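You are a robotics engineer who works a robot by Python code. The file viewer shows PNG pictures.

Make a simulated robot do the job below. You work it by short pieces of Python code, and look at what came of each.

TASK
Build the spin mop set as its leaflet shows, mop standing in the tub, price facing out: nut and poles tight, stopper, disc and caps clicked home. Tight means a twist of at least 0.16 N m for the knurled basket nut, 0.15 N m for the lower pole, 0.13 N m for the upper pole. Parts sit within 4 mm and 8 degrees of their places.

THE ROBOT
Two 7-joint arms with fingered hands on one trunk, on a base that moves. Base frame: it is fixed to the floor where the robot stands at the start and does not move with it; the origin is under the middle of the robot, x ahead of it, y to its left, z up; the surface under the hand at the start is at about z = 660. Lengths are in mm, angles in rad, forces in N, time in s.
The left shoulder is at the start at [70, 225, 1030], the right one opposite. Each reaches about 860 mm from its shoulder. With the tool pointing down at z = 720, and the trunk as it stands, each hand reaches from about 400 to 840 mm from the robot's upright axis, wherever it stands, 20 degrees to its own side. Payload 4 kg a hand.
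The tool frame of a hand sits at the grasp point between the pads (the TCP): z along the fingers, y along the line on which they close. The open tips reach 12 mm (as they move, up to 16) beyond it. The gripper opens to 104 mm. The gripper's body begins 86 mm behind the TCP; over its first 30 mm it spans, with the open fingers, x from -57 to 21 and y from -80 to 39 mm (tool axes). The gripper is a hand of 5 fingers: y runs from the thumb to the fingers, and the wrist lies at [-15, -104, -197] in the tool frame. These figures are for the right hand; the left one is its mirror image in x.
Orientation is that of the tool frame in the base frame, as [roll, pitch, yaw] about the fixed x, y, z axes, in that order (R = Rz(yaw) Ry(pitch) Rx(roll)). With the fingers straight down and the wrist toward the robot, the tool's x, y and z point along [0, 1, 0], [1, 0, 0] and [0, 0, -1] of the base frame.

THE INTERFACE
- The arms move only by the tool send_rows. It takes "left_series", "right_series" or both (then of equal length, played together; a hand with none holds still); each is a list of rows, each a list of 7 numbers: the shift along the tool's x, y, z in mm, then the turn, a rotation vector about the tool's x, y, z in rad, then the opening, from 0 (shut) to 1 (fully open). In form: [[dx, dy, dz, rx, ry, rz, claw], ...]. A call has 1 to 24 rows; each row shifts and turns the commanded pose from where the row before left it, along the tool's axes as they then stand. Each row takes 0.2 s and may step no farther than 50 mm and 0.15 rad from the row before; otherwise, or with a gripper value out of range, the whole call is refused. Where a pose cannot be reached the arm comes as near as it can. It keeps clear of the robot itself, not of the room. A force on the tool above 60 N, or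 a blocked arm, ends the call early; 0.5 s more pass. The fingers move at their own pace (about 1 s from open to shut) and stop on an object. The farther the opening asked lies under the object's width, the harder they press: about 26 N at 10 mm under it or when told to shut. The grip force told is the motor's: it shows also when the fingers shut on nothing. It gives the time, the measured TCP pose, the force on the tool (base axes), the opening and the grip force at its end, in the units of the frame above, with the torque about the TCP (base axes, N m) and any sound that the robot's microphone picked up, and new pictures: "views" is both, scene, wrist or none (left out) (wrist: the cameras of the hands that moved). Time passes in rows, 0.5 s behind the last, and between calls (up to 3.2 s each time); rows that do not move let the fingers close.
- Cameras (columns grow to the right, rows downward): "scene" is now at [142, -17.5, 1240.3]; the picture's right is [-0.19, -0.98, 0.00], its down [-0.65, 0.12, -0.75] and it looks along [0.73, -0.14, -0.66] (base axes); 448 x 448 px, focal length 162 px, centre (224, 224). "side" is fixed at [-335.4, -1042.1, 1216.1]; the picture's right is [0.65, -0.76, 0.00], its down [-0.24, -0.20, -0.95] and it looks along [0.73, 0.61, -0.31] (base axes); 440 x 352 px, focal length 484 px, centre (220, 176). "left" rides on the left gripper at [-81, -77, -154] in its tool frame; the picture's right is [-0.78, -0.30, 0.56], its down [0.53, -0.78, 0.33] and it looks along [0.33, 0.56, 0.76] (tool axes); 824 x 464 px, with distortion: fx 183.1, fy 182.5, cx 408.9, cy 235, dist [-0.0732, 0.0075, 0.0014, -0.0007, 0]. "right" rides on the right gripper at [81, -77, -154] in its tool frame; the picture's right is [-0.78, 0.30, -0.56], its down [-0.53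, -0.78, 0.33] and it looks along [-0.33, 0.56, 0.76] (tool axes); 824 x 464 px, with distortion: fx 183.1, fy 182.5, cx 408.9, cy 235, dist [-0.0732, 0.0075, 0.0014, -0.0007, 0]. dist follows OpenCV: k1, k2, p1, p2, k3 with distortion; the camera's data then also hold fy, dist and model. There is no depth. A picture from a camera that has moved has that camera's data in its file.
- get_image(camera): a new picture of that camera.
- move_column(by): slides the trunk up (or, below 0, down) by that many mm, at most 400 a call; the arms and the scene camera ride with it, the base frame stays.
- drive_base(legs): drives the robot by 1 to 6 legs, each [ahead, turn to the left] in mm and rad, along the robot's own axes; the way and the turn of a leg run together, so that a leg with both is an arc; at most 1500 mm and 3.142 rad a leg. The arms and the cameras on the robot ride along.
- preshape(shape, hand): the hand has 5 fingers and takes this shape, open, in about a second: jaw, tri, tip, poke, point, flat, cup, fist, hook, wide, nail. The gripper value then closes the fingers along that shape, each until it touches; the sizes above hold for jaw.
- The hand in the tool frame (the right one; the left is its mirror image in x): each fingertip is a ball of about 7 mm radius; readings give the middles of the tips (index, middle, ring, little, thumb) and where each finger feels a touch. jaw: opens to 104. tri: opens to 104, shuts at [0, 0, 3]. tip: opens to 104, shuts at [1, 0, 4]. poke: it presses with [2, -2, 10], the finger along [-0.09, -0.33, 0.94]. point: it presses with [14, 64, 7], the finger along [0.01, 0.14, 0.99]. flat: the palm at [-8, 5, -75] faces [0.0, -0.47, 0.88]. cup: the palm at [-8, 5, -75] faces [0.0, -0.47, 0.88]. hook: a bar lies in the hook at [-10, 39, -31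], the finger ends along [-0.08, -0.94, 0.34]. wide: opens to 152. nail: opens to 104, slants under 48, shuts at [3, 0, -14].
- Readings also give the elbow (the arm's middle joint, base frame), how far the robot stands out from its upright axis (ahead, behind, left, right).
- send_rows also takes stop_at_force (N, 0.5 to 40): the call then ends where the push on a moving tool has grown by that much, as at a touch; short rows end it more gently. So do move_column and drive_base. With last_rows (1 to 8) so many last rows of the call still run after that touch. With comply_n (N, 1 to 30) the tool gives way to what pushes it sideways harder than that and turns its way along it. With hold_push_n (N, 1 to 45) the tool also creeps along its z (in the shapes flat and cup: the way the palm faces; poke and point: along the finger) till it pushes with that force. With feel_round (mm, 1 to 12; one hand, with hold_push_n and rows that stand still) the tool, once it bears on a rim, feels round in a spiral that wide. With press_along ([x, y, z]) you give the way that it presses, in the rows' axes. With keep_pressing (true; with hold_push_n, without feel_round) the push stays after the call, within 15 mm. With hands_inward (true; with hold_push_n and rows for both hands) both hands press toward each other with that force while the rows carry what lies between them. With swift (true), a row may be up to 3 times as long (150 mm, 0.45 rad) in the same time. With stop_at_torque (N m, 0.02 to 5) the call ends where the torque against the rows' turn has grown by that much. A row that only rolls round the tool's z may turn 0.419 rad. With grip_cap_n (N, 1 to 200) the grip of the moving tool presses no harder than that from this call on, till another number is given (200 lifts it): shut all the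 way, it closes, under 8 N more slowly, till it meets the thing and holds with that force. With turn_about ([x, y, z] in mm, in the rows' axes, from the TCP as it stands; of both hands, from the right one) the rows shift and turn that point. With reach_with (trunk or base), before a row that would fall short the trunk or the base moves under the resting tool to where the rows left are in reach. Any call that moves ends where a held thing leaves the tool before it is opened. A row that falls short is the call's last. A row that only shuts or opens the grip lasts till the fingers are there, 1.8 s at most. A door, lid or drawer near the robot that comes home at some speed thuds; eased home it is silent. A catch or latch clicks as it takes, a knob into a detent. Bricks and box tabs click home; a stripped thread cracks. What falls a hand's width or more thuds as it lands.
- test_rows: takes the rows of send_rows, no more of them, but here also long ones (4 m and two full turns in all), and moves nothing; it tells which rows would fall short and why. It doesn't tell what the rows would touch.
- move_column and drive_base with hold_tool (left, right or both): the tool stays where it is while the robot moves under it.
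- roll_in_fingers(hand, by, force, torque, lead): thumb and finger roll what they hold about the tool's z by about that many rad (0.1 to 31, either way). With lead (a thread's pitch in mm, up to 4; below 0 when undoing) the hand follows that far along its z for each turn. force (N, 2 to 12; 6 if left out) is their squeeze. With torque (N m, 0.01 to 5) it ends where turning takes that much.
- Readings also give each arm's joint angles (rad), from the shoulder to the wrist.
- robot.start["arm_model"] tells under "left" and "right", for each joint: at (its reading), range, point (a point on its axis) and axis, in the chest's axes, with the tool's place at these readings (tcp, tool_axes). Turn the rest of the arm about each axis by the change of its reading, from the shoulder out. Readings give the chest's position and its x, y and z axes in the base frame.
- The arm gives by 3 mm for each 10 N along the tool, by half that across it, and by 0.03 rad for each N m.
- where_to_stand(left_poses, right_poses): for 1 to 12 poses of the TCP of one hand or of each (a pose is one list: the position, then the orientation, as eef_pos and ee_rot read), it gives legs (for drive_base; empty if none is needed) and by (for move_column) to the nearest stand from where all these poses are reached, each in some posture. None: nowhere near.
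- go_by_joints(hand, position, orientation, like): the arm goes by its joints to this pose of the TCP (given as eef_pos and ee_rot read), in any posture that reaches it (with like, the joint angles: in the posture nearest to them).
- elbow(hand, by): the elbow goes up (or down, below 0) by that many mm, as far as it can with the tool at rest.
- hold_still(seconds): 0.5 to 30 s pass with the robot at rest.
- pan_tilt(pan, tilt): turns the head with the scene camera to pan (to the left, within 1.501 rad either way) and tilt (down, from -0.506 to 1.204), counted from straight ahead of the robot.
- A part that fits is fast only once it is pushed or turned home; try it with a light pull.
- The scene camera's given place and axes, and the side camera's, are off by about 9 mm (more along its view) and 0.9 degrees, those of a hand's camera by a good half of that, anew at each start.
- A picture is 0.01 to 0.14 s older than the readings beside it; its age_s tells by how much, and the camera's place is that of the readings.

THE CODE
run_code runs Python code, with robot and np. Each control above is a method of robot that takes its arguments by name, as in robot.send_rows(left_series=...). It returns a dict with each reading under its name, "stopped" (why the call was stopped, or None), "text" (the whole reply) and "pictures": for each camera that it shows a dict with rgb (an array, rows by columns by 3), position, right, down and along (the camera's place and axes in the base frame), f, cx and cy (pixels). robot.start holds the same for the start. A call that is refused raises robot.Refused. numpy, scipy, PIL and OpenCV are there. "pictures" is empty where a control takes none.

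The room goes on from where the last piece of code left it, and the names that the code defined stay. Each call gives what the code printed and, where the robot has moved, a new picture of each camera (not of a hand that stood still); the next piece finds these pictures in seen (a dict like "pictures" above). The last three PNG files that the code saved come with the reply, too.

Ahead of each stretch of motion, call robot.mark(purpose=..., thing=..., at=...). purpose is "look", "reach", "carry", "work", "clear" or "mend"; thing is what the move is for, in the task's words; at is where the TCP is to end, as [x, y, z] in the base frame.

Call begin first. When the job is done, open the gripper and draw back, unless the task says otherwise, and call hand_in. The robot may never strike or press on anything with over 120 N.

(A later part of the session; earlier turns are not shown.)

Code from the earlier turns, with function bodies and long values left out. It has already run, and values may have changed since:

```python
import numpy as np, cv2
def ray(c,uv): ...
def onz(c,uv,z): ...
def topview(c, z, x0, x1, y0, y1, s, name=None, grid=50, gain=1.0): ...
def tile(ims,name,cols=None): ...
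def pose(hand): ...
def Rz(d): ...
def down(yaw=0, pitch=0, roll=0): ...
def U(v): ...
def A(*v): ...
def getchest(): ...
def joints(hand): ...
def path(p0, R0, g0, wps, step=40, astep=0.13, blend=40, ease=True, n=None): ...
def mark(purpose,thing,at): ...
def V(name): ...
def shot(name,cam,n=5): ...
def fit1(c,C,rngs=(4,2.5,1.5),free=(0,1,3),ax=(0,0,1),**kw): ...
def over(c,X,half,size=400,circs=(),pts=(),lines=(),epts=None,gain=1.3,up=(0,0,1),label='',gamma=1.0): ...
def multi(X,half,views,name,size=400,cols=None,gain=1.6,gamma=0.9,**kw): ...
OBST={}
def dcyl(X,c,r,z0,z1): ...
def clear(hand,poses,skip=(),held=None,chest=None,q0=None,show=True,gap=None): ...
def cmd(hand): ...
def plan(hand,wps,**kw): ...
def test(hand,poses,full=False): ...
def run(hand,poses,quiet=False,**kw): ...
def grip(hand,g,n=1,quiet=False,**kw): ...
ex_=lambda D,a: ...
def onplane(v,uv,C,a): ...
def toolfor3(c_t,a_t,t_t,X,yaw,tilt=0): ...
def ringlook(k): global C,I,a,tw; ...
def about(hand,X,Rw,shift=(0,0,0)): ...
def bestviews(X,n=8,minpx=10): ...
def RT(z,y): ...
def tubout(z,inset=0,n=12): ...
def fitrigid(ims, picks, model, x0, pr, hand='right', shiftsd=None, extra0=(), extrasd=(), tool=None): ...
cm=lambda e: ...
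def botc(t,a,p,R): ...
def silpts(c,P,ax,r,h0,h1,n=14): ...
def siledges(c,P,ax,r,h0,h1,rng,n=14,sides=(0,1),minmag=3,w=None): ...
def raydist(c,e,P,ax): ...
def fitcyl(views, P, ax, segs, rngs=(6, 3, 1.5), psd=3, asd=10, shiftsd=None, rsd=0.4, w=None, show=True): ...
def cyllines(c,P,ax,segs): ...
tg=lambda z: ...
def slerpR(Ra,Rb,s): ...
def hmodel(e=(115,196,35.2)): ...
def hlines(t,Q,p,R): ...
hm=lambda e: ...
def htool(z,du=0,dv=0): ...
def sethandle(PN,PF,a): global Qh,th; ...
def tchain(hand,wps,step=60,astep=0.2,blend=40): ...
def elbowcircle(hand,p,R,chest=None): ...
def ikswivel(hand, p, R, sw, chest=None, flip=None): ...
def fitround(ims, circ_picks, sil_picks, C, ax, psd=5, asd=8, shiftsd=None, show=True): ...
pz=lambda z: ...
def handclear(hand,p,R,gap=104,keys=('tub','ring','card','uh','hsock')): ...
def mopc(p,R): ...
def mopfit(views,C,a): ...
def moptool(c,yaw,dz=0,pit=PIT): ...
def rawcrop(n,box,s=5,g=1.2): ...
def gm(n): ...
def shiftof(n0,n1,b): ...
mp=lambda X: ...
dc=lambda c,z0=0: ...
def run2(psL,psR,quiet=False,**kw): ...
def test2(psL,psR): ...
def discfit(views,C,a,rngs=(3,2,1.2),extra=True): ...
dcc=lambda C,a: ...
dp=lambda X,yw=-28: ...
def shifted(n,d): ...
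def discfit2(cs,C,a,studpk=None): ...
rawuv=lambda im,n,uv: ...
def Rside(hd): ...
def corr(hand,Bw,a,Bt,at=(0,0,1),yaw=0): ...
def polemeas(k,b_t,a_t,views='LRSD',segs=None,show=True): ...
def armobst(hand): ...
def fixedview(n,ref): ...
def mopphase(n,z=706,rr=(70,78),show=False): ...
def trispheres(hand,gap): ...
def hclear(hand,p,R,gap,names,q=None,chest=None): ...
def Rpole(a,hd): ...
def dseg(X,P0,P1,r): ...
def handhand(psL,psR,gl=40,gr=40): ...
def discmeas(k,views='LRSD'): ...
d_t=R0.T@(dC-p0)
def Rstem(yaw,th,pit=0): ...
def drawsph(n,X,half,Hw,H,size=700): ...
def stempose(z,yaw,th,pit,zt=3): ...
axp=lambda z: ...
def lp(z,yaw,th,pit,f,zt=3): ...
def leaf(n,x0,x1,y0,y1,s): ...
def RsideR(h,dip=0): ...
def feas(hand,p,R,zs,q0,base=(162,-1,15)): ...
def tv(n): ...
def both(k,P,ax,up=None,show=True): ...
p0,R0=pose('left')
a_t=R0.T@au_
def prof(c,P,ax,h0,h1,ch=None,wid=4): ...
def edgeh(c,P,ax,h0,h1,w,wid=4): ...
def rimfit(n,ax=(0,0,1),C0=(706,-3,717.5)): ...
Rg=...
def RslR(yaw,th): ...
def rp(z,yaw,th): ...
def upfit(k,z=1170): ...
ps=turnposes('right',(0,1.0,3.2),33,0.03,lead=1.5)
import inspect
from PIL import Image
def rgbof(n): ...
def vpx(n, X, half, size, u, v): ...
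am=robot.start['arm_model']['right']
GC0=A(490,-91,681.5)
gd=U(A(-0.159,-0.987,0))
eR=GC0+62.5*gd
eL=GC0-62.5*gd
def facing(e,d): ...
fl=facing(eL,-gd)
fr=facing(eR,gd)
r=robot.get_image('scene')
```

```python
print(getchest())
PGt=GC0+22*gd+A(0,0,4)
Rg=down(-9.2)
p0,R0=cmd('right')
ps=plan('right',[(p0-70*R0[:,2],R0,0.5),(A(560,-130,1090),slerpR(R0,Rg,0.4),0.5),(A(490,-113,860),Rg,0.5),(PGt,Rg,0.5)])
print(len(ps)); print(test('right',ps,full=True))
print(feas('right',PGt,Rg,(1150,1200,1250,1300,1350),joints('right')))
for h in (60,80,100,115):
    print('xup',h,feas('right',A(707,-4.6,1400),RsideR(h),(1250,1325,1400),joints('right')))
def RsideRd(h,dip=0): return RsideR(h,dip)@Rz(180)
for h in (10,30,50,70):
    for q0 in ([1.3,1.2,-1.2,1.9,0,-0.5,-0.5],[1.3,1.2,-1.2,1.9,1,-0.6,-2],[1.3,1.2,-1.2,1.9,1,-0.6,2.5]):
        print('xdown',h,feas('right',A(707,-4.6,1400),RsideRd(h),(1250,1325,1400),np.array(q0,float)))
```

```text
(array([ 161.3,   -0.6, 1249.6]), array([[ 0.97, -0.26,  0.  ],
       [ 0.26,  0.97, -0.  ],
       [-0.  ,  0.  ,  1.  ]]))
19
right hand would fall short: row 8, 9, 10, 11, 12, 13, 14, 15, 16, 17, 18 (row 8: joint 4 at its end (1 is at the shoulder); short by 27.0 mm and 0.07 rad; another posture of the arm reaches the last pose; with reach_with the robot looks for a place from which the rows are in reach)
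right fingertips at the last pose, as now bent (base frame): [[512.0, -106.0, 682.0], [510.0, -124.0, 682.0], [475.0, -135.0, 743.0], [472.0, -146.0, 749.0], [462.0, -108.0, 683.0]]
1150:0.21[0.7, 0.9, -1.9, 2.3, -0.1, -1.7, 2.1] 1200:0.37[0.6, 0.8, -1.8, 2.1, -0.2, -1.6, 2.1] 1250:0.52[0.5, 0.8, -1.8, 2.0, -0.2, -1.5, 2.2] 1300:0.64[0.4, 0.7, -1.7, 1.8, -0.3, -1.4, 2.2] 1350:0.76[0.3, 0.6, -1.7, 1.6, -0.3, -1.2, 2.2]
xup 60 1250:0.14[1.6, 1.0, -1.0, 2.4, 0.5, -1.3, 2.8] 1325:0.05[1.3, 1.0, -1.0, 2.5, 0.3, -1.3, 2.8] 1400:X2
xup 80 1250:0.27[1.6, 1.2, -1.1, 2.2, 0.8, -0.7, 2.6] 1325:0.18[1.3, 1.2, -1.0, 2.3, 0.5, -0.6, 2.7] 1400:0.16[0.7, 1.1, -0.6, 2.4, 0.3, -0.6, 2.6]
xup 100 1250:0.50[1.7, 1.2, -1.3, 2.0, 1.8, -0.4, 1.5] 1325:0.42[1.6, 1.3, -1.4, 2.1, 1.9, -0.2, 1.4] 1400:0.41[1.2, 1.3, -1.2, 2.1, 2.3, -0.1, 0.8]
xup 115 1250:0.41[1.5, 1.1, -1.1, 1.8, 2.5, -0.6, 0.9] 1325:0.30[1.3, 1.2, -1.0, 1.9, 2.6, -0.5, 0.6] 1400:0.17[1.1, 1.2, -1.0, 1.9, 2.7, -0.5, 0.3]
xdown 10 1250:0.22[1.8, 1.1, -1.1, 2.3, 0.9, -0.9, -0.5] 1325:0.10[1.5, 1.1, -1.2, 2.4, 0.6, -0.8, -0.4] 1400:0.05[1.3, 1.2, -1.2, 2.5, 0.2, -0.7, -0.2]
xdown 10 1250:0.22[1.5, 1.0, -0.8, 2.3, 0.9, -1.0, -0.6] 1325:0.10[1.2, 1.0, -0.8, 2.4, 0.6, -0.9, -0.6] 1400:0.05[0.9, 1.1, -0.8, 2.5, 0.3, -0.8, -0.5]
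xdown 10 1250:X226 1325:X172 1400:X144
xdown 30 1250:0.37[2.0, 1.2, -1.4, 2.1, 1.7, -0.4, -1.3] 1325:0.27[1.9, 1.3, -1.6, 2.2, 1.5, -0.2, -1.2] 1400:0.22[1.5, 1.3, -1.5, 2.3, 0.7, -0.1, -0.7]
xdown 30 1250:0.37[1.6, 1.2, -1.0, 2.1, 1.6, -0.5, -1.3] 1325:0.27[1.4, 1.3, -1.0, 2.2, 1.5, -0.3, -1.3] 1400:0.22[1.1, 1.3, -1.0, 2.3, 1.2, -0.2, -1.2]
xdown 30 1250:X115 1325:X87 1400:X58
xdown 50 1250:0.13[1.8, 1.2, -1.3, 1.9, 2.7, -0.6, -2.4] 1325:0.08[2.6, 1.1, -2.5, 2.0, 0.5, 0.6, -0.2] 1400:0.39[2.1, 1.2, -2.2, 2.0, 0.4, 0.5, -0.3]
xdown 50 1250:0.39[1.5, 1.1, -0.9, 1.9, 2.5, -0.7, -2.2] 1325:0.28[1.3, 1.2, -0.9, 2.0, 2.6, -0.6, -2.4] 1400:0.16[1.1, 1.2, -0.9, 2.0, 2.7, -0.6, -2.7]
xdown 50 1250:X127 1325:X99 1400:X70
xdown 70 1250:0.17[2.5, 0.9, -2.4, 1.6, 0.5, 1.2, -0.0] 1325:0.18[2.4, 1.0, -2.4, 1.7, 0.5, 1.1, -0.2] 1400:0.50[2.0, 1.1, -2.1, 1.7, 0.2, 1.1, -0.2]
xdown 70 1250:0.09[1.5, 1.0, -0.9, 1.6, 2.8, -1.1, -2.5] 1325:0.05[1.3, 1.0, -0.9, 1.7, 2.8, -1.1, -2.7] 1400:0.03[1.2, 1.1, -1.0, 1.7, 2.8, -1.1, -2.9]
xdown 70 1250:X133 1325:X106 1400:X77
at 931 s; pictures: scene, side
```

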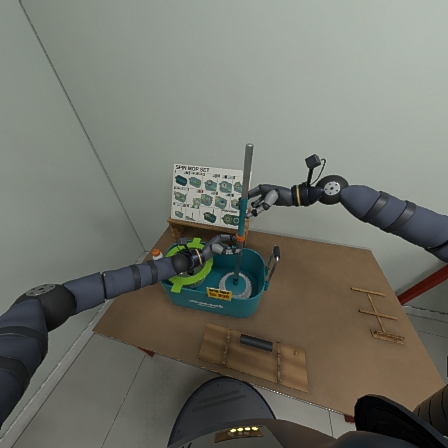

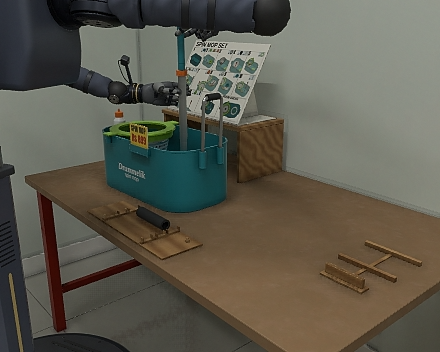

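```python
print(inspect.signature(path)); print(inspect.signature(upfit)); 
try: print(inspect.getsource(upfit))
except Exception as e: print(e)
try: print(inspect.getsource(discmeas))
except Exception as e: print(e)
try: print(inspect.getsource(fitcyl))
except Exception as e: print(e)
PGt=GC0-18*gd+A(0,0,4); Rg=down(-9.2)
p0,R0=cmd('left')
wp=[(p0-55*R0[:,2],R0,0.5),(A(620,65,1010),slerpR(R0,Rg,0.25),0.5),(A(515,-10,920),slerpR(R0,Rg,0.75),0.5),(PGt+A(0,0,80),Rg,0.5),(PGt,Rg,0.5)]
ps=plan('left',wp); print(len(ps)); print(test('left',ps,full=True))
for hd in (-75,-85,-96):
  for z in (1400,1260):
    print(hd,z,feas('left',A(707,-4.6,z),Rside(hd),(1250,1325,1400),joints('left')))
```

```text
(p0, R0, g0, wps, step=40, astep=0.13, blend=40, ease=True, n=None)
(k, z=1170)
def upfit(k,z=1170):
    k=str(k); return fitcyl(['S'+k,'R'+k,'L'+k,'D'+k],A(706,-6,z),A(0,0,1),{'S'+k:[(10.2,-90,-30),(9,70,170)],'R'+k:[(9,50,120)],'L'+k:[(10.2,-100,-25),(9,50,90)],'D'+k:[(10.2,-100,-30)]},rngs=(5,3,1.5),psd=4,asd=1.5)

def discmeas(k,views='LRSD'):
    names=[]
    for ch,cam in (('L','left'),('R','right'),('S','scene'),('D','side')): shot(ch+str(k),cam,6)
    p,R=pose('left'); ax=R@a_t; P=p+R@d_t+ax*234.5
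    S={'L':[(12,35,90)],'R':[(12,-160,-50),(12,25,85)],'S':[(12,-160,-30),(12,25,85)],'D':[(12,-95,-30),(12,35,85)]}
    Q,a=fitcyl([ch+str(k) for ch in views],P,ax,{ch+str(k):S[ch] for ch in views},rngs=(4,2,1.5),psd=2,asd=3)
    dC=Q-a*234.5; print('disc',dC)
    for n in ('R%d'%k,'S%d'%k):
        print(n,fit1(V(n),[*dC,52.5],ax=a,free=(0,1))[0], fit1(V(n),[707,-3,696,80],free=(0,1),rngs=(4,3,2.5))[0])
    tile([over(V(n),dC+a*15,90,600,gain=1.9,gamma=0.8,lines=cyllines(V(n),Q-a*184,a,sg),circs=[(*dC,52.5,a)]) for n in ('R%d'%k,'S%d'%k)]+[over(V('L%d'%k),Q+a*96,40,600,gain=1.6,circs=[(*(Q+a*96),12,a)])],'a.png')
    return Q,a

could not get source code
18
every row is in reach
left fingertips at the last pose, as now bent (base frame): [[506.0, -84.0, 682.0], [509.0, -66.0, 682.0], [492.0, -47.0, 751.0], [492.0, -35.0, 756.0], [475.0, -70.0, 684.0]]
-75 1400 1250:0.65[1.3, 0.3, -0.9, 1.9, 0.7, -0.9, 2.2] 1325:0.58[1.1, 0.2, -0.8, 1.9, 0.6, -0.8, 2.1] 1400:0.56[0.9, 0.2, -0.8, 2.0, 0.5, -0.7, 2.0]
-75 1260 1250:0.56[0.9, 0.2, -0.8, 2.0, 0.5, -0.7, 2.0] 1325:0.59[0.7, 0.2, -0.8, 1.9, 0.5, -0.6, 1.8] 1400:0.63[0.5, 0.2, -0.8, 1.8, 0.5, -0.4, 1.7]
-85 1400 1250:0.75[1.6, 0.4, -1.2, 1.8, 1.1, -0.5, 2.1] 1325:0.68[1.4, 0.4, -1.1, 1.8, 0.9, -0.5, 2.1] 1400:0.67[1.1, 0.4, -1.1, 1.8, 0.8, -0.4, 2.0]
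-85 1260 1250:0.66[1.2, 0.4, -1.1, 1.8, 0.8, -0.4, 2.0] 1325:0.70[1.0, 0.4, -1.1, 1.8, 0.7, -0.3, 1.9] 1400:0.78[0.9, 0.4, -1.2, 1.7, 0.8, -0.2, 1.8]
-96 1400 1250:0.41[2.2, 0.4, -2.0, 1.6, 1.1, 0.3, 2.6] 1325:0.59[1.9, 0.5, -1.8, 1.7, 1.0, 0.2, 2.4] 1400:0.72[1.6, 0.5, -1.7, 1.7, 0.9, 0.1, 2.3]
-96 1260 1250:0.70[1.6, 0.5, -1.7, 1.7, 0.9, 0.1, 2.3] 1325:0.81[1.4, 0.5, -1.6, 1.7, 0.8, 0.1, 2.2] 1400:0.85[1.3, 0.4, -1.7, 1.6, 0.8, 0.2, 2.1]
at 931 s; pictures: scene, side
```

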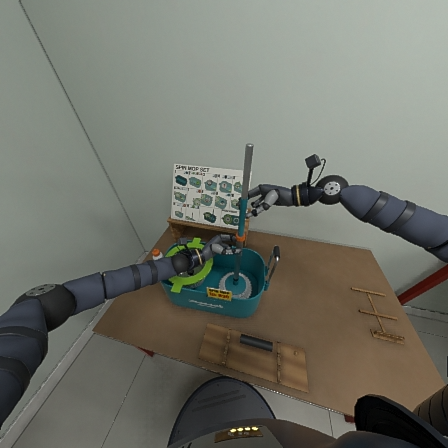

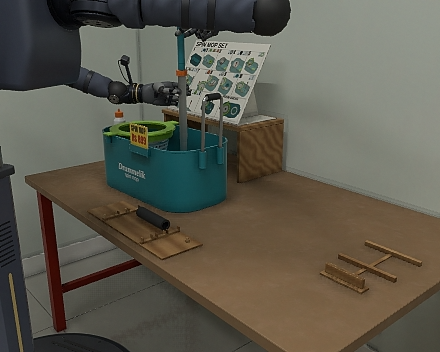

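```python
def mopaxis(k,show=True,dz=0,tube=False):
    k=str(k)
    segs={'S'+k:[(12,-400,-250),(10.2,-90,-30)]+([] if tube else [(9,70,170)]),'R'+k:[] if tube else [(9,50,165)],'L'+k:[(10.2,-100,-25)]+([] if tube else [(9,50,90)]),'D'+k:[(12,-300,-215),(10.2,-100,-30)]}
    vs=[n for n in segs if segs[n]]
    return fitcyl(vs,A(706,-5,1170+dz),A(0,0,1),segs,rngs=(5,3,1.5),psd=4,asd=1.5,show=show)
Q,a=mopaxis(150); print(Q,a, 'disc',Q-a*470,'top',Q+a*182)
print(upfit(150))
def discpos(k):
    out=[]
    for n in ('R%d'%k,'S%d'%k):
        f1=fit1(V(n),[707,-4,703,52.5],free=(0,1))[0]; f2=fit1(V(n),[707,-3,696,80],free=(0,1),rngs=(4,3,2.5))[0]
        print(n,np.round(f1,1),np.round(f2,1))
discpos(150)
print(d_t,a_t, pose('left')[0]+pose('left')[1]@d_t)
```

```text
cyl [ 706.59   -7.29 1170.  ] [-0.008, -0.004, 1.0] sd [0.74 1.29 0.06 0.05] shifts [[0.1, 2.7, 0.0, -0.2], [1.1, -0.2, 0.0, -0.4], [-1.0, -0.2, -0.0, -0.1], [-2.2, 2.1, -0.0, -0.0]] {('S150', 0): (24, 0.29), ('S150', 1): (28, 0.14), ('S150', 2): (28, 0.08), ('R150', 0): (7, 0.12), ('L150', 0): (27, 0.16), ('L150', 1): (23, 0.17), ('D150', 0): (25, 0.18), ('D150', 1): (28, 0.12)}
[ 706.59   -7.29 1170.  ] [-0.01 -0.    1.  ] disc [710.37  -5.47 700.02] top [ 705.13   -7.99 1351.99]
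cyl [ 703.75   -3.21 1170.  ] [-0.008, -0.004, 1.0] sd [0.65 1.22 0.09 0.1 ] shifts [[0.1, -1.1, -0.0, -0.3], [-0.6, 0.1, -0.0, -0.2], [0.4, 0.2, 0.0, -0.3], [1.3, -1.3, 0.0, -0.1]] {('S150', 0): (28, 0.12), ('S150', 1): (28, 0.1), ('R150', 0): (28, 0.04), ('L150', 0): (28, 0.11), ('L150', 1): (25, 0.14), ('D150', 0): (28, 0.11)}
(array([ 703.75,   -3.21, 1170.  ]), array([-0.01, -0.  ,  1.  ]))
R150 [708.    1.7 703.   52.5] [705.7  -2.9 696.   80. ]
S150 [716.5  -3.8 703.   52.5] [708.1  -3.6 696.   80. ]
[234.98  -0.86  -1.79] [-1.   -0.01  0.03] [705.7   -2.41 766.01]
at 931 s; pictures: none, as the robot has not moved
```

```python
p0,R0=cmd('left')
mark('carry','mop onto the plate',p0+A(0,0,-2.5))
r=run('left',[(p0+A(0,0,-1),R0,0),(p0+A(0,0,-2),R0,0),(p0+A(0,0,-2.5),R0,0),(p0+A(0,0,-2.5),R0,0),(p0+A(0,0,-2.5),R0,0)],stop_at_force=3)
print(r['text'][:1500])
```

```text
| left joints allow a turn about the tool's z of: [1.047, -0.873]
left p [707.0, -2.8, 999.6] z [-0.108, -0.994, 0.003] yaw -6.2 F [0.7, -0.3, 0.0] T [0.0, -0.04, -0.02] gap 18.4 gf 22.3
    q [1.11, 0.358, -1.719, 1.339, 0.686, 0.436, 2.044] t 932.0 chest z 1250.9 mean force [0.44, -0.2, 0.93] touch [[-9.0, 11.4, 3.1], [9.0, 11.8, 3.0], None, None, [0.0, -12.5, 1.6]]
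    cmd [ 707.     -2.29 1000.25]
time_s: 932.0
left_eef_pos: [707.0, -2.8, 999.6]
left_ee_rot: [-0.017, 1.568, -1.696]
left_contact_force: [0.7, -0.3, 0.0]
left_mean force: [0.44, -0.2, 0.93]
left_wrist_torque: [0.0, -0.04, -0.02]
left_finger_gap: 18.4
left_grasp_force: 22.3
left_shape: tri
left_fingertips: [[-8.6, 16.6, 4.8], [8.9, 15.3, 3.7], [24.8, -4.3, -64.7], [36.8, -5.9, -70.6], [-0.1, -16.9, 2.0]]
left_touch: [[-9.0, 11.4, 3.1], [9.0, 11.8, 3.0], -, -, [0.0, -12.5, 1.6]]
left_joint angles: [1.11, 0.358, -1.719, 1.339, 0.686, 0.436, 2.044]
left_elbow: [420.6, 398.7, 1108.0]
right_eef_pos: [704.7, -8.9, 1171.1]
right_ee_rot: [-3.139, -1.049, 2.014]
right_contact_force: [0.4, 0.2, 0.5]
right_mean force: [-0.05, -0.23, -0.15]
right_wrist_torque: [0.0, 0.03, 0.0]
right_finger_gap: 34.0
right_grasp_force: 0.0
right_shape: tri
right_fingertips: [[8.8, 25.0, 3.3], [-9.1, 25.3, 3.9], [-25.2, -6.9, -55.1], [-36.2, -7.5, -62.1], [-1.0, -25.3, 3.0]]
right_joint angles: [1.325, 1.201, -1.253, 1.916, 2.077, -0.62, 0.627]
right_elbow: [493.2, -454.9, 1225.8]
left joints allow a turn about the tool's z of: [1.047, -0.873]
trunk travel left (down, up): [-746.0, 194.0]
robot x, y, heading: [157.8, 1.6, 0.262]
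stands out: [597.0, 270.0, 394.0, 598.0]
chest position: [160.6, 0.2, 1250.9]
chest axes: [[0.9659, 0.2588, -0.0002], [-0.2588, 0.9659, 0.0001], [0.0002, -0.0001, 1.0]]
head pan, tilt: [-0.188, 0.726]
at 932 s; pictures: scene, side
```

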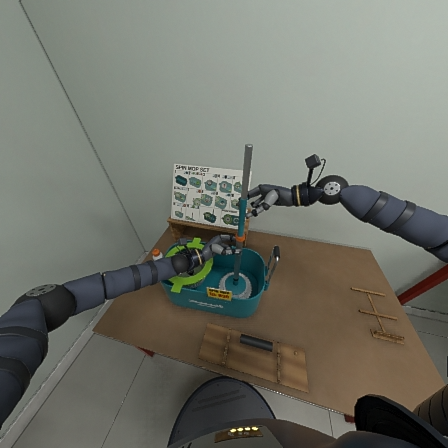

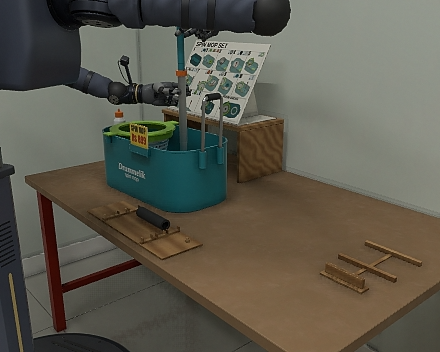

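```python
p0,R0=cmd('left')
mark('clear','lower pole',p0-55*R0[:,2])
r=run('left',[(p0,R0,0.47),(p0-12*R0[:,2],R0,0.47),(p0-35*R0[:,2],R0,0.47),(p0-55*R0[:,2],R0,0.47)])
for ch,cam in (('L','left'),('R','right'),('S','scene'),('D','side')): shot(ch+'151',cam,6)
print(upfit(151))
discpos(151)
tile([Image.fromarray(rgbof('R150')),Image.fromarray(rgbof('R151'))],'a.png',cols=1)
```

```text
| left joints allow a turn about the tool's z of: [1.047, -0.698]
left p [714.2, 51.8, 999.7] z [-0.108, -0.994, 0.003] yaw -6.2 F [-0.3, 0.0, 0.3] T [-0.03, -0.02, -0.01] gap 48.7 gf 0.1
    q [1.166, 0.435, -1.789, 1.304, 0.649, 0.553, 2.138] t 934.3 chest z 1250.9
    cmd [ 712.98   52.31 1000.1 ]
cyl [ 707.65   -3.23 1170.  ] [0.001, -0.002, 1.0] sd [0.61 1.31 0.09 0.1 ] shifts [[0.2, -0.6, -0.0, -0.4], [-0.4, 0.1, 0.0, -0.2], [0.3, 0.1, 0.0, -0.4], [1.0, -0.9, -0.0, -0.2]] {('S151', 0): (28, 0.12), ('S151', 1): (28, 0.09), ('R151', 0): (28, 0.03), ('L151', 0): (28, 0.07), ('L151', 1): (28, 0.62), ('D151', 0): (27, 0.19)}
(array([ 707.65,   -3.23, 1170.  ]), array([ 0., -0.,  1.]))
R151 [708.2   1.4 703.   52.5] [706.1  -3.1 696.   80. ]
S151 [716.5  -3.7 703.   52.5] [707.8  -3.6 696.   80. ]
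at 934 s; pictures: scene, left, side, a.png
```

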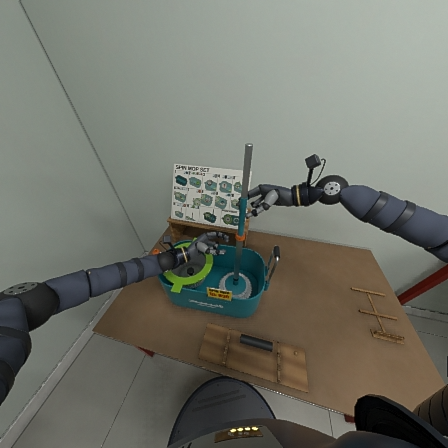

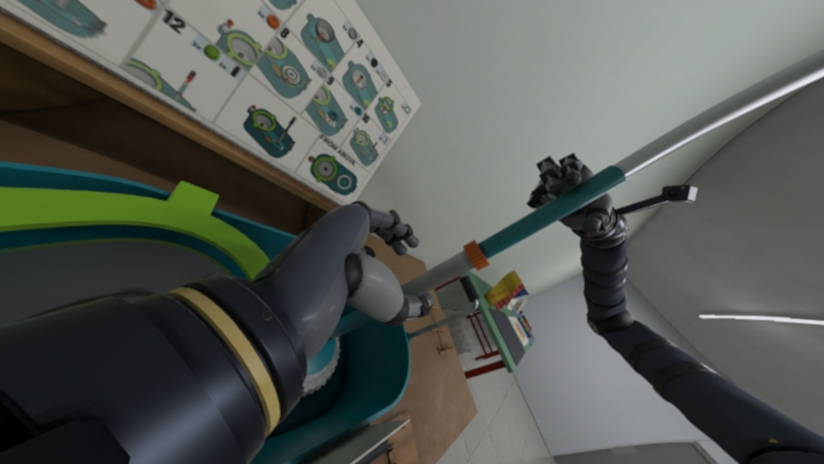

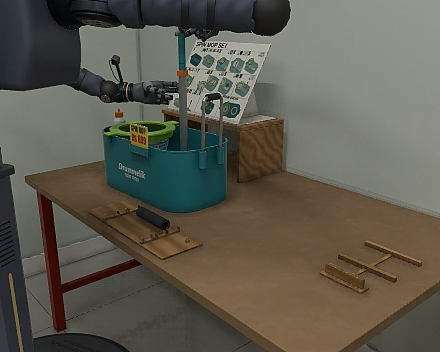

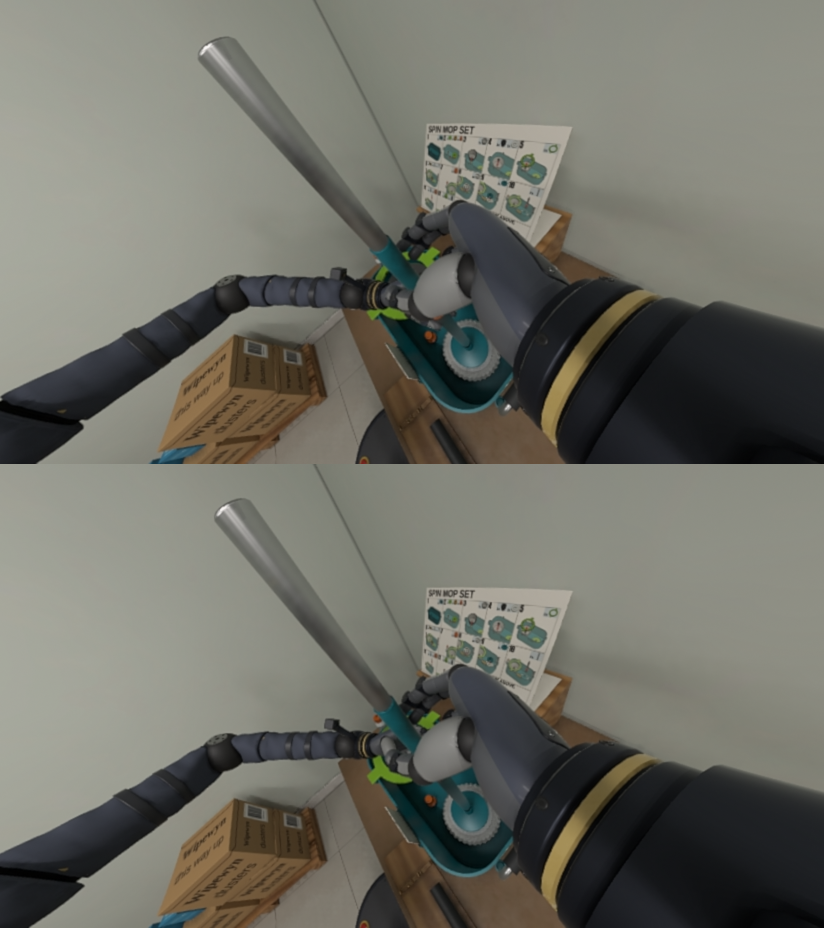

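```python
OBST.pop('collar',None); OBST.pop('larm',None)
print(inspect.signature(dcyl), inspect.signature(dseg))
OBST['fullpole']=lambda X: np.sqrt((X[:,0]-707)**2+(X[:,1]+4.6)**2+np.clip(X[:,2]-1352,0,None)**2)-np.where(abs(X[:,2]-1055)<10,17,12)
OBST['rarm']=armobst('right')
p0,R0=cmd('left')
PGt=GC0-18*gd+A(0,0,4); Rg=down(-9.2)
wp=[(A(690,80,1008),slerpR(R0,Rg,0.05),0.47),(A(615,70,1005),slerpR(R0,Rg,0.28),0.5),(A(512,-10,910),slerpR(R0,Rg,0.78),0.5),(PGt+A(0,0,60),Rg,0.5)]
ps=plan('left',wp); print(len(ps)); print(test('left',ps))
print(clear('left',ps,skip=('poles','mop','lpole','upole','uh'),gap=50))
for p,R,g in ps[::2]: print(p.round(),hclear('left',p,R,50,['fullpole','card','tub','ring','handle']))
```

```text
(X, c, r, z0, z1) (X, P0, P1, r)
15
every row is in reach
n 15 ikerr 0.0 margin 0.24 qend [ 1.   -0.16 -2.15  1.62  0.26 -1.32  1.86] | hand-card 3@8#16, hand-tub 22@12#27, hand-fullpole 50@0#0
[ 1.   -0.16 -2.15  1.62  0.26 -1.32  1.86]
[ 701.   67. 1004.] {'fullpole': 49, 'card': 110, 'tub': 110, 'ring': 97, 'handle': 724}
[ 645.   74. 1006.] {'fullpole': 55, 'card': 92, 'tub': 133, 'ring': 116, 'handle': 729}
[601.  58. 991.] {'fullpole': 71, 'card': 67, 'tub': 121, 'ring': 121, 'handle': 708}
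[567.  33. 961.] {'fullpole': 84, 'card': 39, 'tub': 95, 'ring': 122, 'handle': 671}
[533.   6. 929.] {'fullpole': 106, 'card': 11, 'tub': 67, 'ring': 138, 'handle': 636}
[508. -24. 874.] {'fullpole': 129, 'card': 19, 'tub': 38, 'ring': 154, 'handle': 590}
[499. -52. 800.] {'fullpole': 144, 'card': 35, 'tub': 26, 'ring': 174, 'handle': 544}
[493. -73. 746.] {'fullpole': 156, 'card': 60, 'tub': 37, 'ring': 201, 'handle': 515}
at 934 s; pictures: scene, side
```

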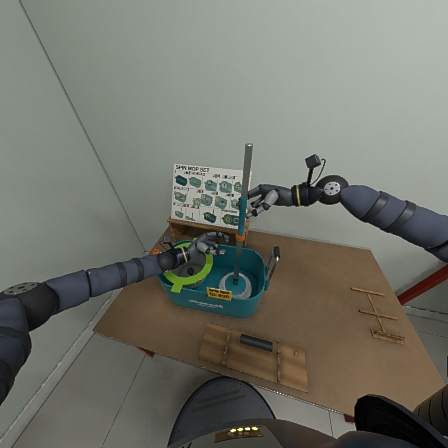

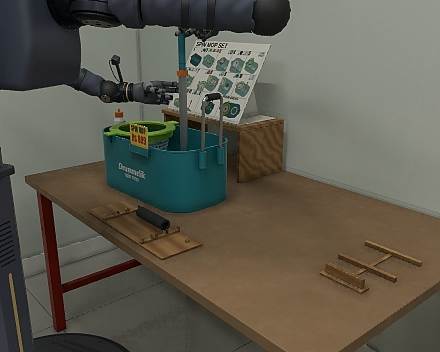

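```python
wp=[(A(690,80,1008),slerpR(R0,Rg,0.05),0.47),(A(600,65,1015),slerpR(R0,Rg,0.28),0.5),(A(492,-30,940),slerpR(R0,Rg,0.78),0.5),(PGt+A(0,0,50),Rg,0.5)]
ps=plan('left',wp); print(len(ps)); 
pr,Rr=cmd('right'); prn=pr+A(3.7,0,0)
psR=[(pr+(prn-pr)*min(1,(i+1)/4),Rr,0.34) for i in range(len(ps))]
print(test2(ps,psR))
print(clear('left',ps,skip=('poles','mop','lpole','upole','uh'),gap=50))
for p,R,g in ps[::2]: print(p.round(),hclear('left',p,R,50,['fullpole','card','tub','ring','rarm']))
```

```text
16
every row is in reach
n 16 ikerr 0.0 margin 0.23 qend [ 0.99 -0.17 -2.17  1.59  0.26 -1.3   1.88] | hand-card 24@11#27, hand-tub 27@15#27, hand-fullpole 50@0#0
[ 0.99 -0.17 -2.17  1.59  0.26 -1.3   1.88]
[ 701.   67. 1004.] {'fullpole': 49, 'card': 110, 'tub': 110, 'ring': 97, 'rarm': 134}
[ 638.   71. 1012.] {'fullpole': 56, 'card': 92, 'tub': 136, 'ring': 122, 'rarm': 141}
[ 587.   52. 1004.] {'fullpole': 80, 'card': 75, 'tub': 133, 'ring': 137, 'rarm': 151}
[551.  22. 981.] {'fullpole': 94, 'card': 57, 'tub': 116, 'ring': 148, 'rarm': 162}
[517.  -8. 957.] {'fullpole': 120, 'card': 46, 'tub': 98, 'ring': 172, 'rarm': 176}
[492. -37. 906.] {'fullpole': 146, 'card': 47, 'tub': 69, 'ring': 185, 'rarm': 172}
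[492. -53. 830.] {'fullpole': 150, 'card': 40, 'tub': 37, 'ring': 180, 'rarm': 216}
[493. -69. 754.] {'fullpole': 154, 'card': 55, 'tub': 36, 'ring': 195, 'rarm': 272}
at 934 s; pictures: scene, side
```

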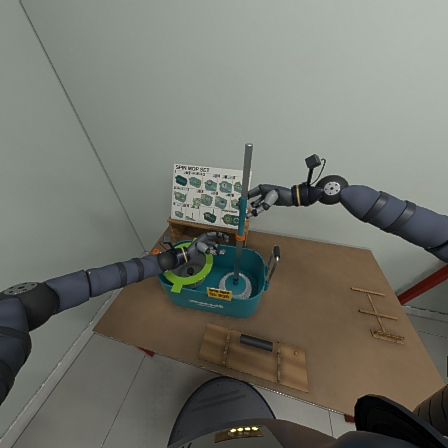

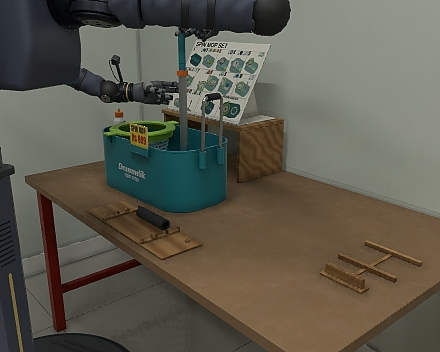

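```python
mark('reach','black grip tube',PGt)
r=run2(ps,psR)
for ch,cam in (('L','left'),('R','right'),('S','scene'),('D','side')): shot(ch+'152',cam,6)
print(upfit(152)) if False else None
Qg,ag=fitcyl(['L152','S152','D152'],GC0,-gd,{'L152':[(15.7,-58,-25)],'S152':[(15.7,-58,-30)],'D152':[(15.7,-55,-10)]},rngs=(5,3,1.5),psd=3,asd=2)
print(Qg,ag)
tile([over(V(n),GC0,90,600,gain=1.9,gamma=0.8,lines=cyllines(V(n),Qg,ag,[(15.7,-62.5,62.5)]),circs=[(*(Qg-62.5*ag),15.7,ag),(*(Qg+62.5*ag),15.7,ag)]) for n in ('L152','D152')],'a.png')
```

```text
| left joints allow a turn about the tool's z of: [1.396, -0.524]
  | right joints allow a turn about the tool's z of: [2.967, -2.443]
left p [491.1, -71.6, 736.8] z [-0.0, 0.001, -1.0] yaw -9.4 F [1.0, 0.2, 0.5] T [0.0, 0.03, -0.01] gap 50.9 gf 0.1
    q [0.799, -0.058, -1.969, 1.6, 0.105, -1.344, 1.641] t 938.0 chest z 1251.4
right p [708.7, -7.9, 1171.8] z [-0.374, 0.782, -0.498] yaw 25.5 F [0.3, 0.2, -0.3] T [0.02, 0.0, -0.04] gap 34.0 gf 0.1
    q [1.321, 1.192, -1.25, 1.899, 2.084, -0.625, 0.616] t 938.0 chest z 1251.4
    cmd [492.65 -73.   735.62] [ 708.7    -8.22 1171.4 ]
cyl [488.99 -90.84 680.01] [0.163, 0.987, 0.001] sd [2.29 0.93 1.37 0.53] shifts [[0.0, -0.0, -0.0, -0.1], [-0.8, 0.1, -0.3, -0.1], [-0.4, 0.1, -0.5, -0.1]] {('L152', 0): (27, 0.05), ('S152', 0): (28, 0.1), ('D152', 0): (28, 0.0)}
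[488.99 -90.84 680.01] [0.16 0.99 0.  ]
at 938 s; pictures: scene, right, left, side, a.png
```

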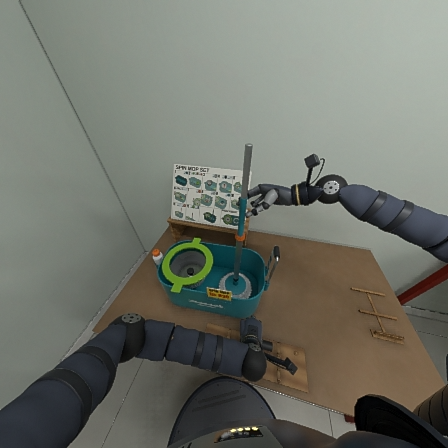

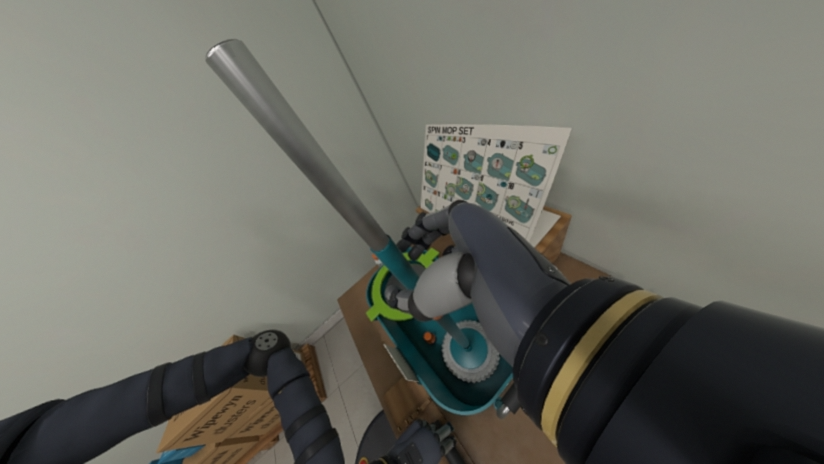

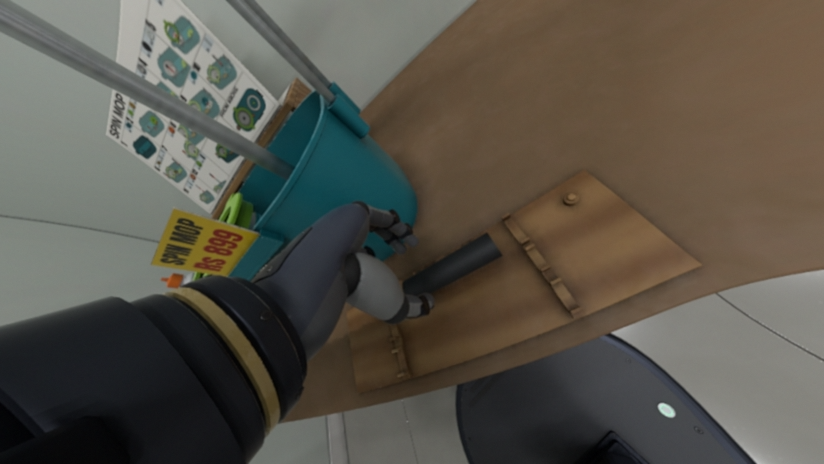

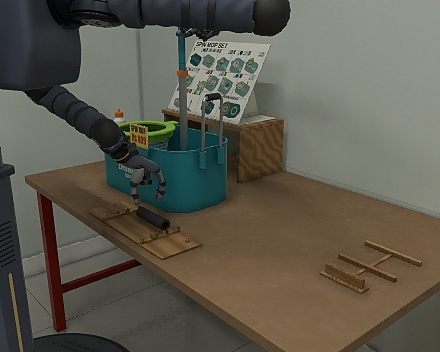

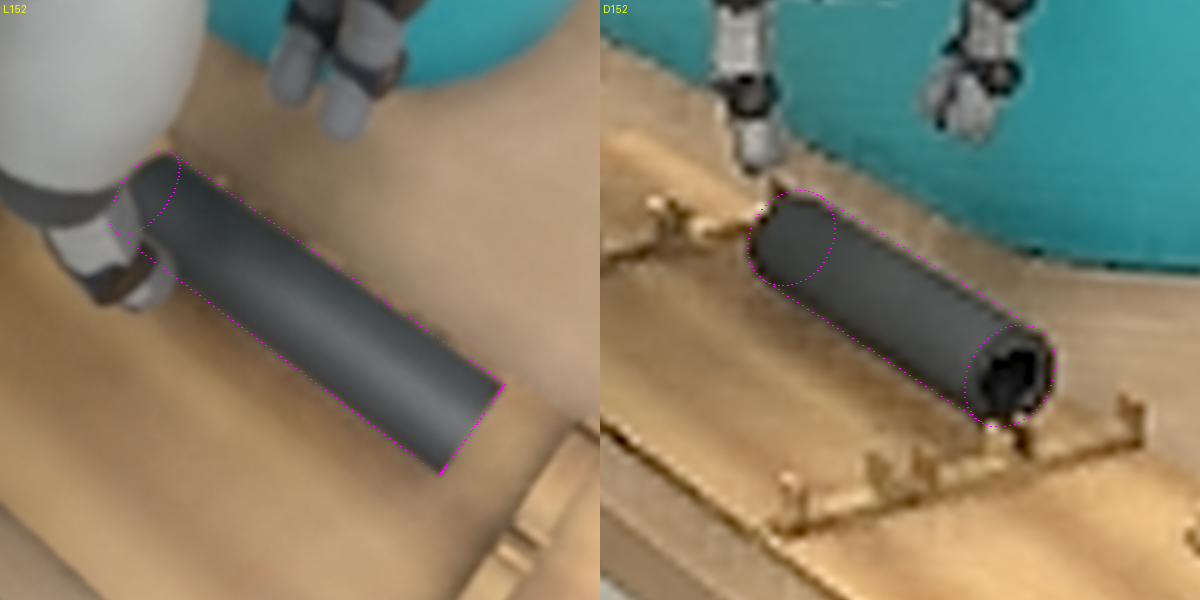

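```python
pm,Rm=pose('left'); pc,Rc=cmd('left')
tgt=A(491.5,-73,684.2); pt=pc+(tgt-pm)
mark('reach','black grip tube',tgt)
ps=plan('left',[(pt,Rc,0.46)],step=20)
r=run('left',ps,stop_at_force=6)
if not r['stopped']:
    r=grip('left',0,n=2,grip_cap_n=8)
print(r['left_fingertips'],r['left_touch'])
```

```text
| left joints allow a turn about the tool's z of: [1.222, -0.349]
left p [492.1, -74.1, 683.3] z [-0.003, -0.002, -1.0] yaw -9.3 F [-0.4, 0.2, -0.1] T [-0.05, -0.01, 0.04] gap 48.9 gf 0.1
    q [0.592, -0.038, -1.85, 1.41, -0.07, -1.208, 1.52] t 940.5 chest z 1251.4
    cmd [492.75 -74.32 683.15]
  | left joints allow a turn about the tool's z of: [1.222, -0.349]
left p [492.2, -73.9, 683.1] z [-0.003, 0.0, -1.0] yaw -9.3 F [0.1, -0.2, -0.1] T [0.0, 0.0, 0.0] gap 26.7 gf 7.9
    q [0.592, -0.038, -1.85, 1.41, -0.07, -1.208, 1.522] t 942.4 chest z 1251.3 mean force [0.04, 0.0, 0.13] touch [[-8.3, 15.4, 1.6], [8.7, 15.4, 2.4], None, None, [-0.1, -16.0, 0.9]]
    cmd [492.61 -74.21 683.16]
[[-8.7, 19.7, 3.5], [9.1, 20.1, 3.9], [24.8, -6.5, -61.0], [35.7, -6.8, -67.0], [0.0, -21.8, 3.3]] [[-8.3, 15.4, 1.6], [8.7, 15.4, 2.4], None, None, [-0.1, -16.0, 0.9]]
at 942 s; pictures: scene, left, side
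```

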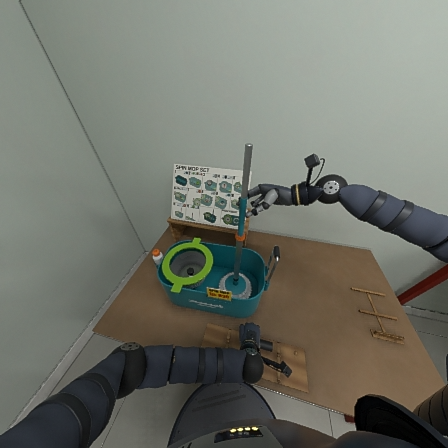

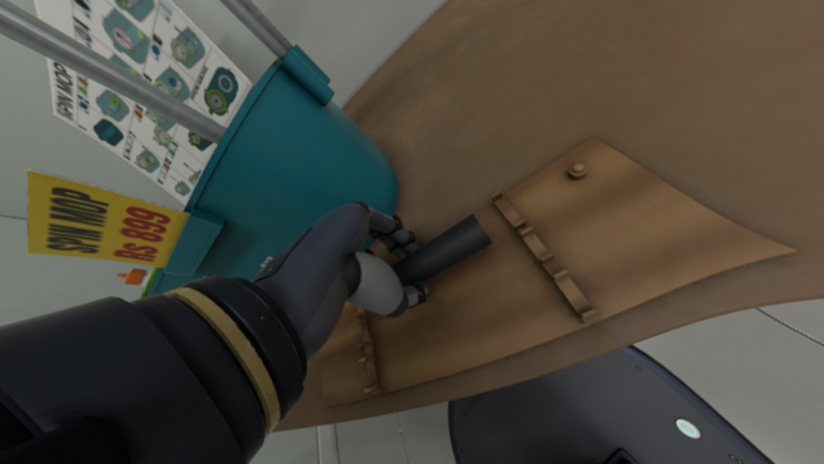

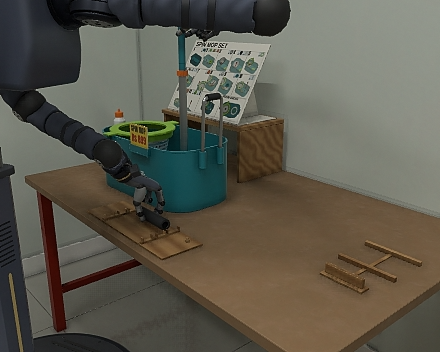

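```python
OBST['rarm']=armobst('right')
shot('L153','left',6)
p,R=pose('left')
Qg2,ag2=fitcyl(['L153'],A(489.3,-91,681.5),ag,{'L153':[(15.7,-58,-10)]},rngs=(4,2,1.5),psd=1,asd=1)
print('tool',R.T@(Qg2-p),R.T@ag2)
tb_t=A(45,-0.3,1.5); ta_t=A(-1,0,0)
p0,R0=cmd('left'); Rt=Rside(-85)
PT=A(707,-5,1352)
pH=PT+A(0,0,16)-Rt@tb_t
wp=[(p0+A(0,0,90),R0,0),(A(490,-45,900),slerpR(R0,Rt,0.12),0),(A(560,25,1120),slerpR(R0,Rt,0.6),0),(A(650,45,1390),slerpR(R0,Rt,0.97),0),(pH+A(-22,22,8),Rt,0),(pH,Rt,0)]
ps=plan('left',wp,step=45); print(len(ps)); print(test('left',ps[:24]))
print(clear('left',ps,skip=('poles','mop','lpole','upole','uh'),gap=31))
for p,R,g in ps[::2]+[ps[-1]]:
    T=np.array([p+R@(tb_t+ta_t*s) for s in np.linspace(0,125,8)])
    print(p.round(),hclear('left',p,R,31,['fullpole','card','tub','rarm']),{n:round(float(OBST[n](T).min()-16)) for n in ('fullpole','card','tub','rarm')})
```

```text
cyl [488.87 -90.93 681.27] [0.161, 0.987, -0.001] sd [0.97 0.61 0.94 0.36] shifts [[-0.2, 0.0, -0.1, -0.0]] {('L153', 0): (28, 0.01)}
tool [-17.34  -0.52   1.83] [ 1. -0.  0.]
20
every row is in reach
n 20 ikerr 0.0 margin 0.16 qend [ 1.25  0.14 -0.65  1.74  1.01 -0.89  1.74] | hand-fullpole 12@19#24, hand-tub 29@0#27, hand-card 31@4#27, hand-table 34@0#0
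[ 1.25  0.14 -0.65  1.74  1.01 -0.89  1.74]
[493. -74. 705.] {'fullpole': 156, 'card': 67, 'tub': 39, 'rarm': 309} {'fullpole': 181, 'card': 132, 'tub': 67, 'rarm': 475}
[492. -69. 794.] {'fullpole': 155, 'card': 55, 'tub': 39, 'rarm': 240} {'fullpole': 181, 'card': 76, 'tub': 67, 'rarm': 401}
[491. -49. 880.] {'fullpole': 153, 'card': 43, 'tub': 64, 'rarm': 176} {'fullpole': 182, 'card': 66, 'tub': 74, 'rarm': 330}
[509. -26. 960.] {'fullpole': 131, 'card': 65, 'tub': 108, 'rarm': 166} {'fullpole': 166, 'card': 55, 'tub': 102, 'rarm': 250}
[ 533.   -2. 1034.] {'fullpole': 107, 'card': 113, 'tub': 172, 'rarm': 134} {'fullpole': 145, 'card': 91, 'tub': 149, 'rarm': 169}
[ 557.   21. 1110.] {'fullpole': 97, 'card': 186, 'tub': 245, 'rarm': 94} {'fullpole': 124, 'card': 151, 'tub': 211, 'rarm': 113}
[ 585.   30. 1194.] {'fullpole': 81, 'card': 260, 'tub': 319, 'rarm': 79} {'fullpole': 97, 'card': 229, 'tub': 288, 'rarm': 92}
[ 613.   37. 1278.] {'fullpole': 60, 'card': 335, 'tub': 393, 'rarm': 106} {'fullpole': 69, 'card': 311, 'tub': 369, 'rarm': 93}
[ 641.   43. 1361.] {'fullpole': 43, 'card': 412, 'tub': 467, 'rarm': 145} {'fullpole': 53, 'card': 396, 'tub': 454, 'rarm': 137}
[ 692.   12. 1418.] {'fullpole': 39, 'card': 456, 'tub': 512, 'rarm': 135} {'fullpole': 2, 'card': 462, 'tub': 517, 'rarm': 112}
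[ 707.   -3. 1413.] {'fullpole': 28, 'card': 452, 'tub': 509, 'rarm': 120} {'fullpole': -12, 'card': 461, 'tub': 515, 'rarm': 98}
at 942 s; pictures: scene, side
```

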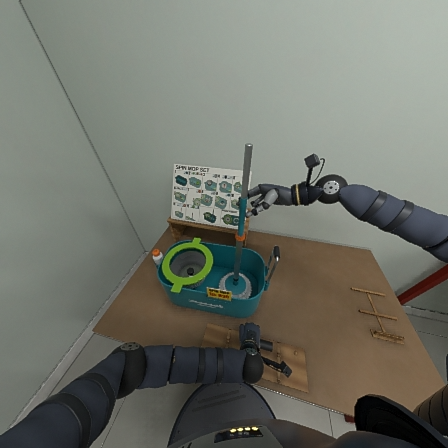

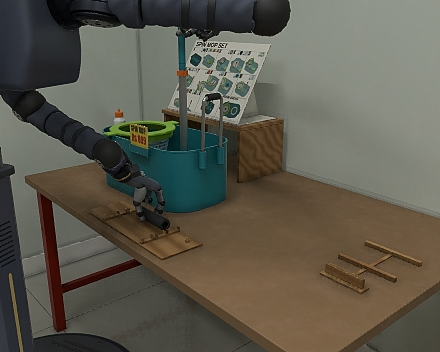

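```python
wp=[(p0+A(0,0,90),R0,0),(A(490,-45,900),slerpR(R0,Rt,0.12),0),(A(560,30,1120),slerpR(R0,Rt,0.6),0),(A(640,50,1400),slerpR(R0,Rt,0.97),0),(pH+A(-25,25,12),Rt,0),(pH,Rt,0)]
ps=plan('left',wp,step=45); print(len(ps))
mark('carry','black grip tube',pH)
r=run('left',ps,grip_cap_n=10)
for ch,cam in (('L','left'),('R','right'),('S','scene')): shot(ch+'154',cam,6)
print(r['left_fingertips'],r['left_touch'])
Image.fromarray(rgbof('R154')).resize((1236,696),Image.BICUBIC).save('a.png')
```

```text
21
  | left joints allow a turn about the tool's z of: [1.222, -0.698]
  | heard: thud, thud
  | stopped in row 9 (left hand): the held thing left the tool; the commanded pose is now the measured one
left p [508.9, -25.2, 960.9] z [-0.011, -0.387, -0.922] yaw -6.3 F [0.0, 0.1, 0.5] T [0.01, 0.02, 0.01] gap 5.3 gf 0.1
    q [0.819, 0.297, -1.405, 2.264, 0.328, -1.447, 1.463] t 944.6 chest z 1251.2
    cmd [508.9 -25.2 960.9]
Traceback (most recent call last):
  File "code315", line 7, in <module>
    print(r['left_fingertips'],r['left_touch'])
                               ~^^^^^^^^^^^^^^
KeyError: 'left_touch'
at 947 s; pictures: scene, left, side
```

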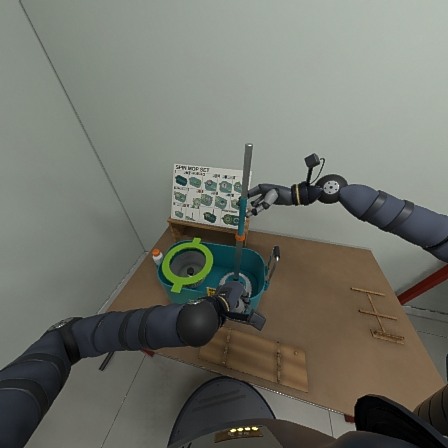

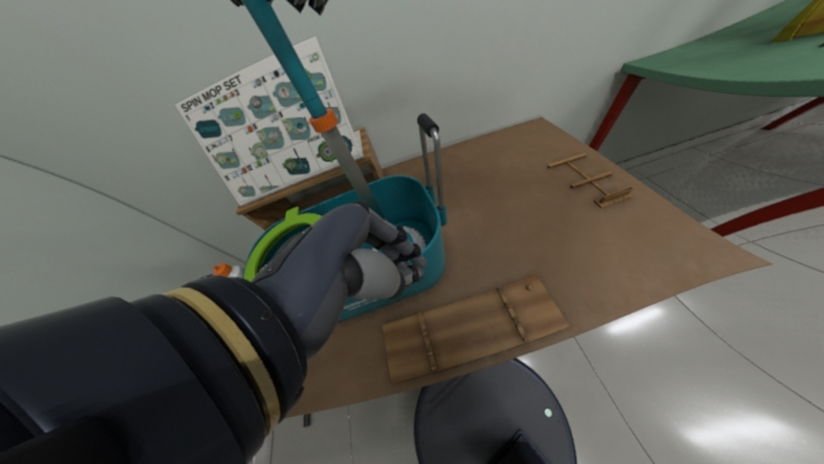

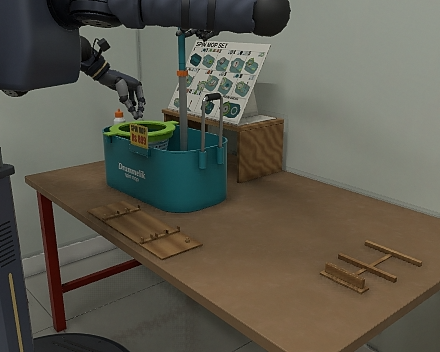

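```python
for ch,cam in (('L','left'),('R','right'),('S','scene'),('D','side')): shot(ch+'155',cam,6)
a=Image.fromarray(rgbof('S155')).resize((1120,1120),Image.BICUBIC); a.save('a.png')
c=Image.fromarray(np.vstack([rgbof('L155'),rgbof('R155')])); c.save('b.png')
def rc(n,box,s=6,gain=1.3):
    im=np.clip(V(n)['rgb']*gain,0,255).astype(np.uint8)[box[1]:box[3],box[0]:box[2]]
    return Image.fromarray(im).resize(((box[2]-box[0])*s,(box[3]-box[1])*s),Image.BICUBIC)
tile([rc('S154',(70,320,150,400)),rc('S155',(70,320,150,400)),rc('L154',(270,384,350,464)),rc('L155',(270,384,350,464))],'c.png',cols=2)
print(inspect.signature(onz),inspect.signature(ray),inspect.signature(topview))
```

```text
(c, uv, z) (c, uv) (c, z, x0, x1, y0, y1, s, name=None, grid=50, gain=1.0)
at 947 s; pictures: a.png, b.png, c.png
```

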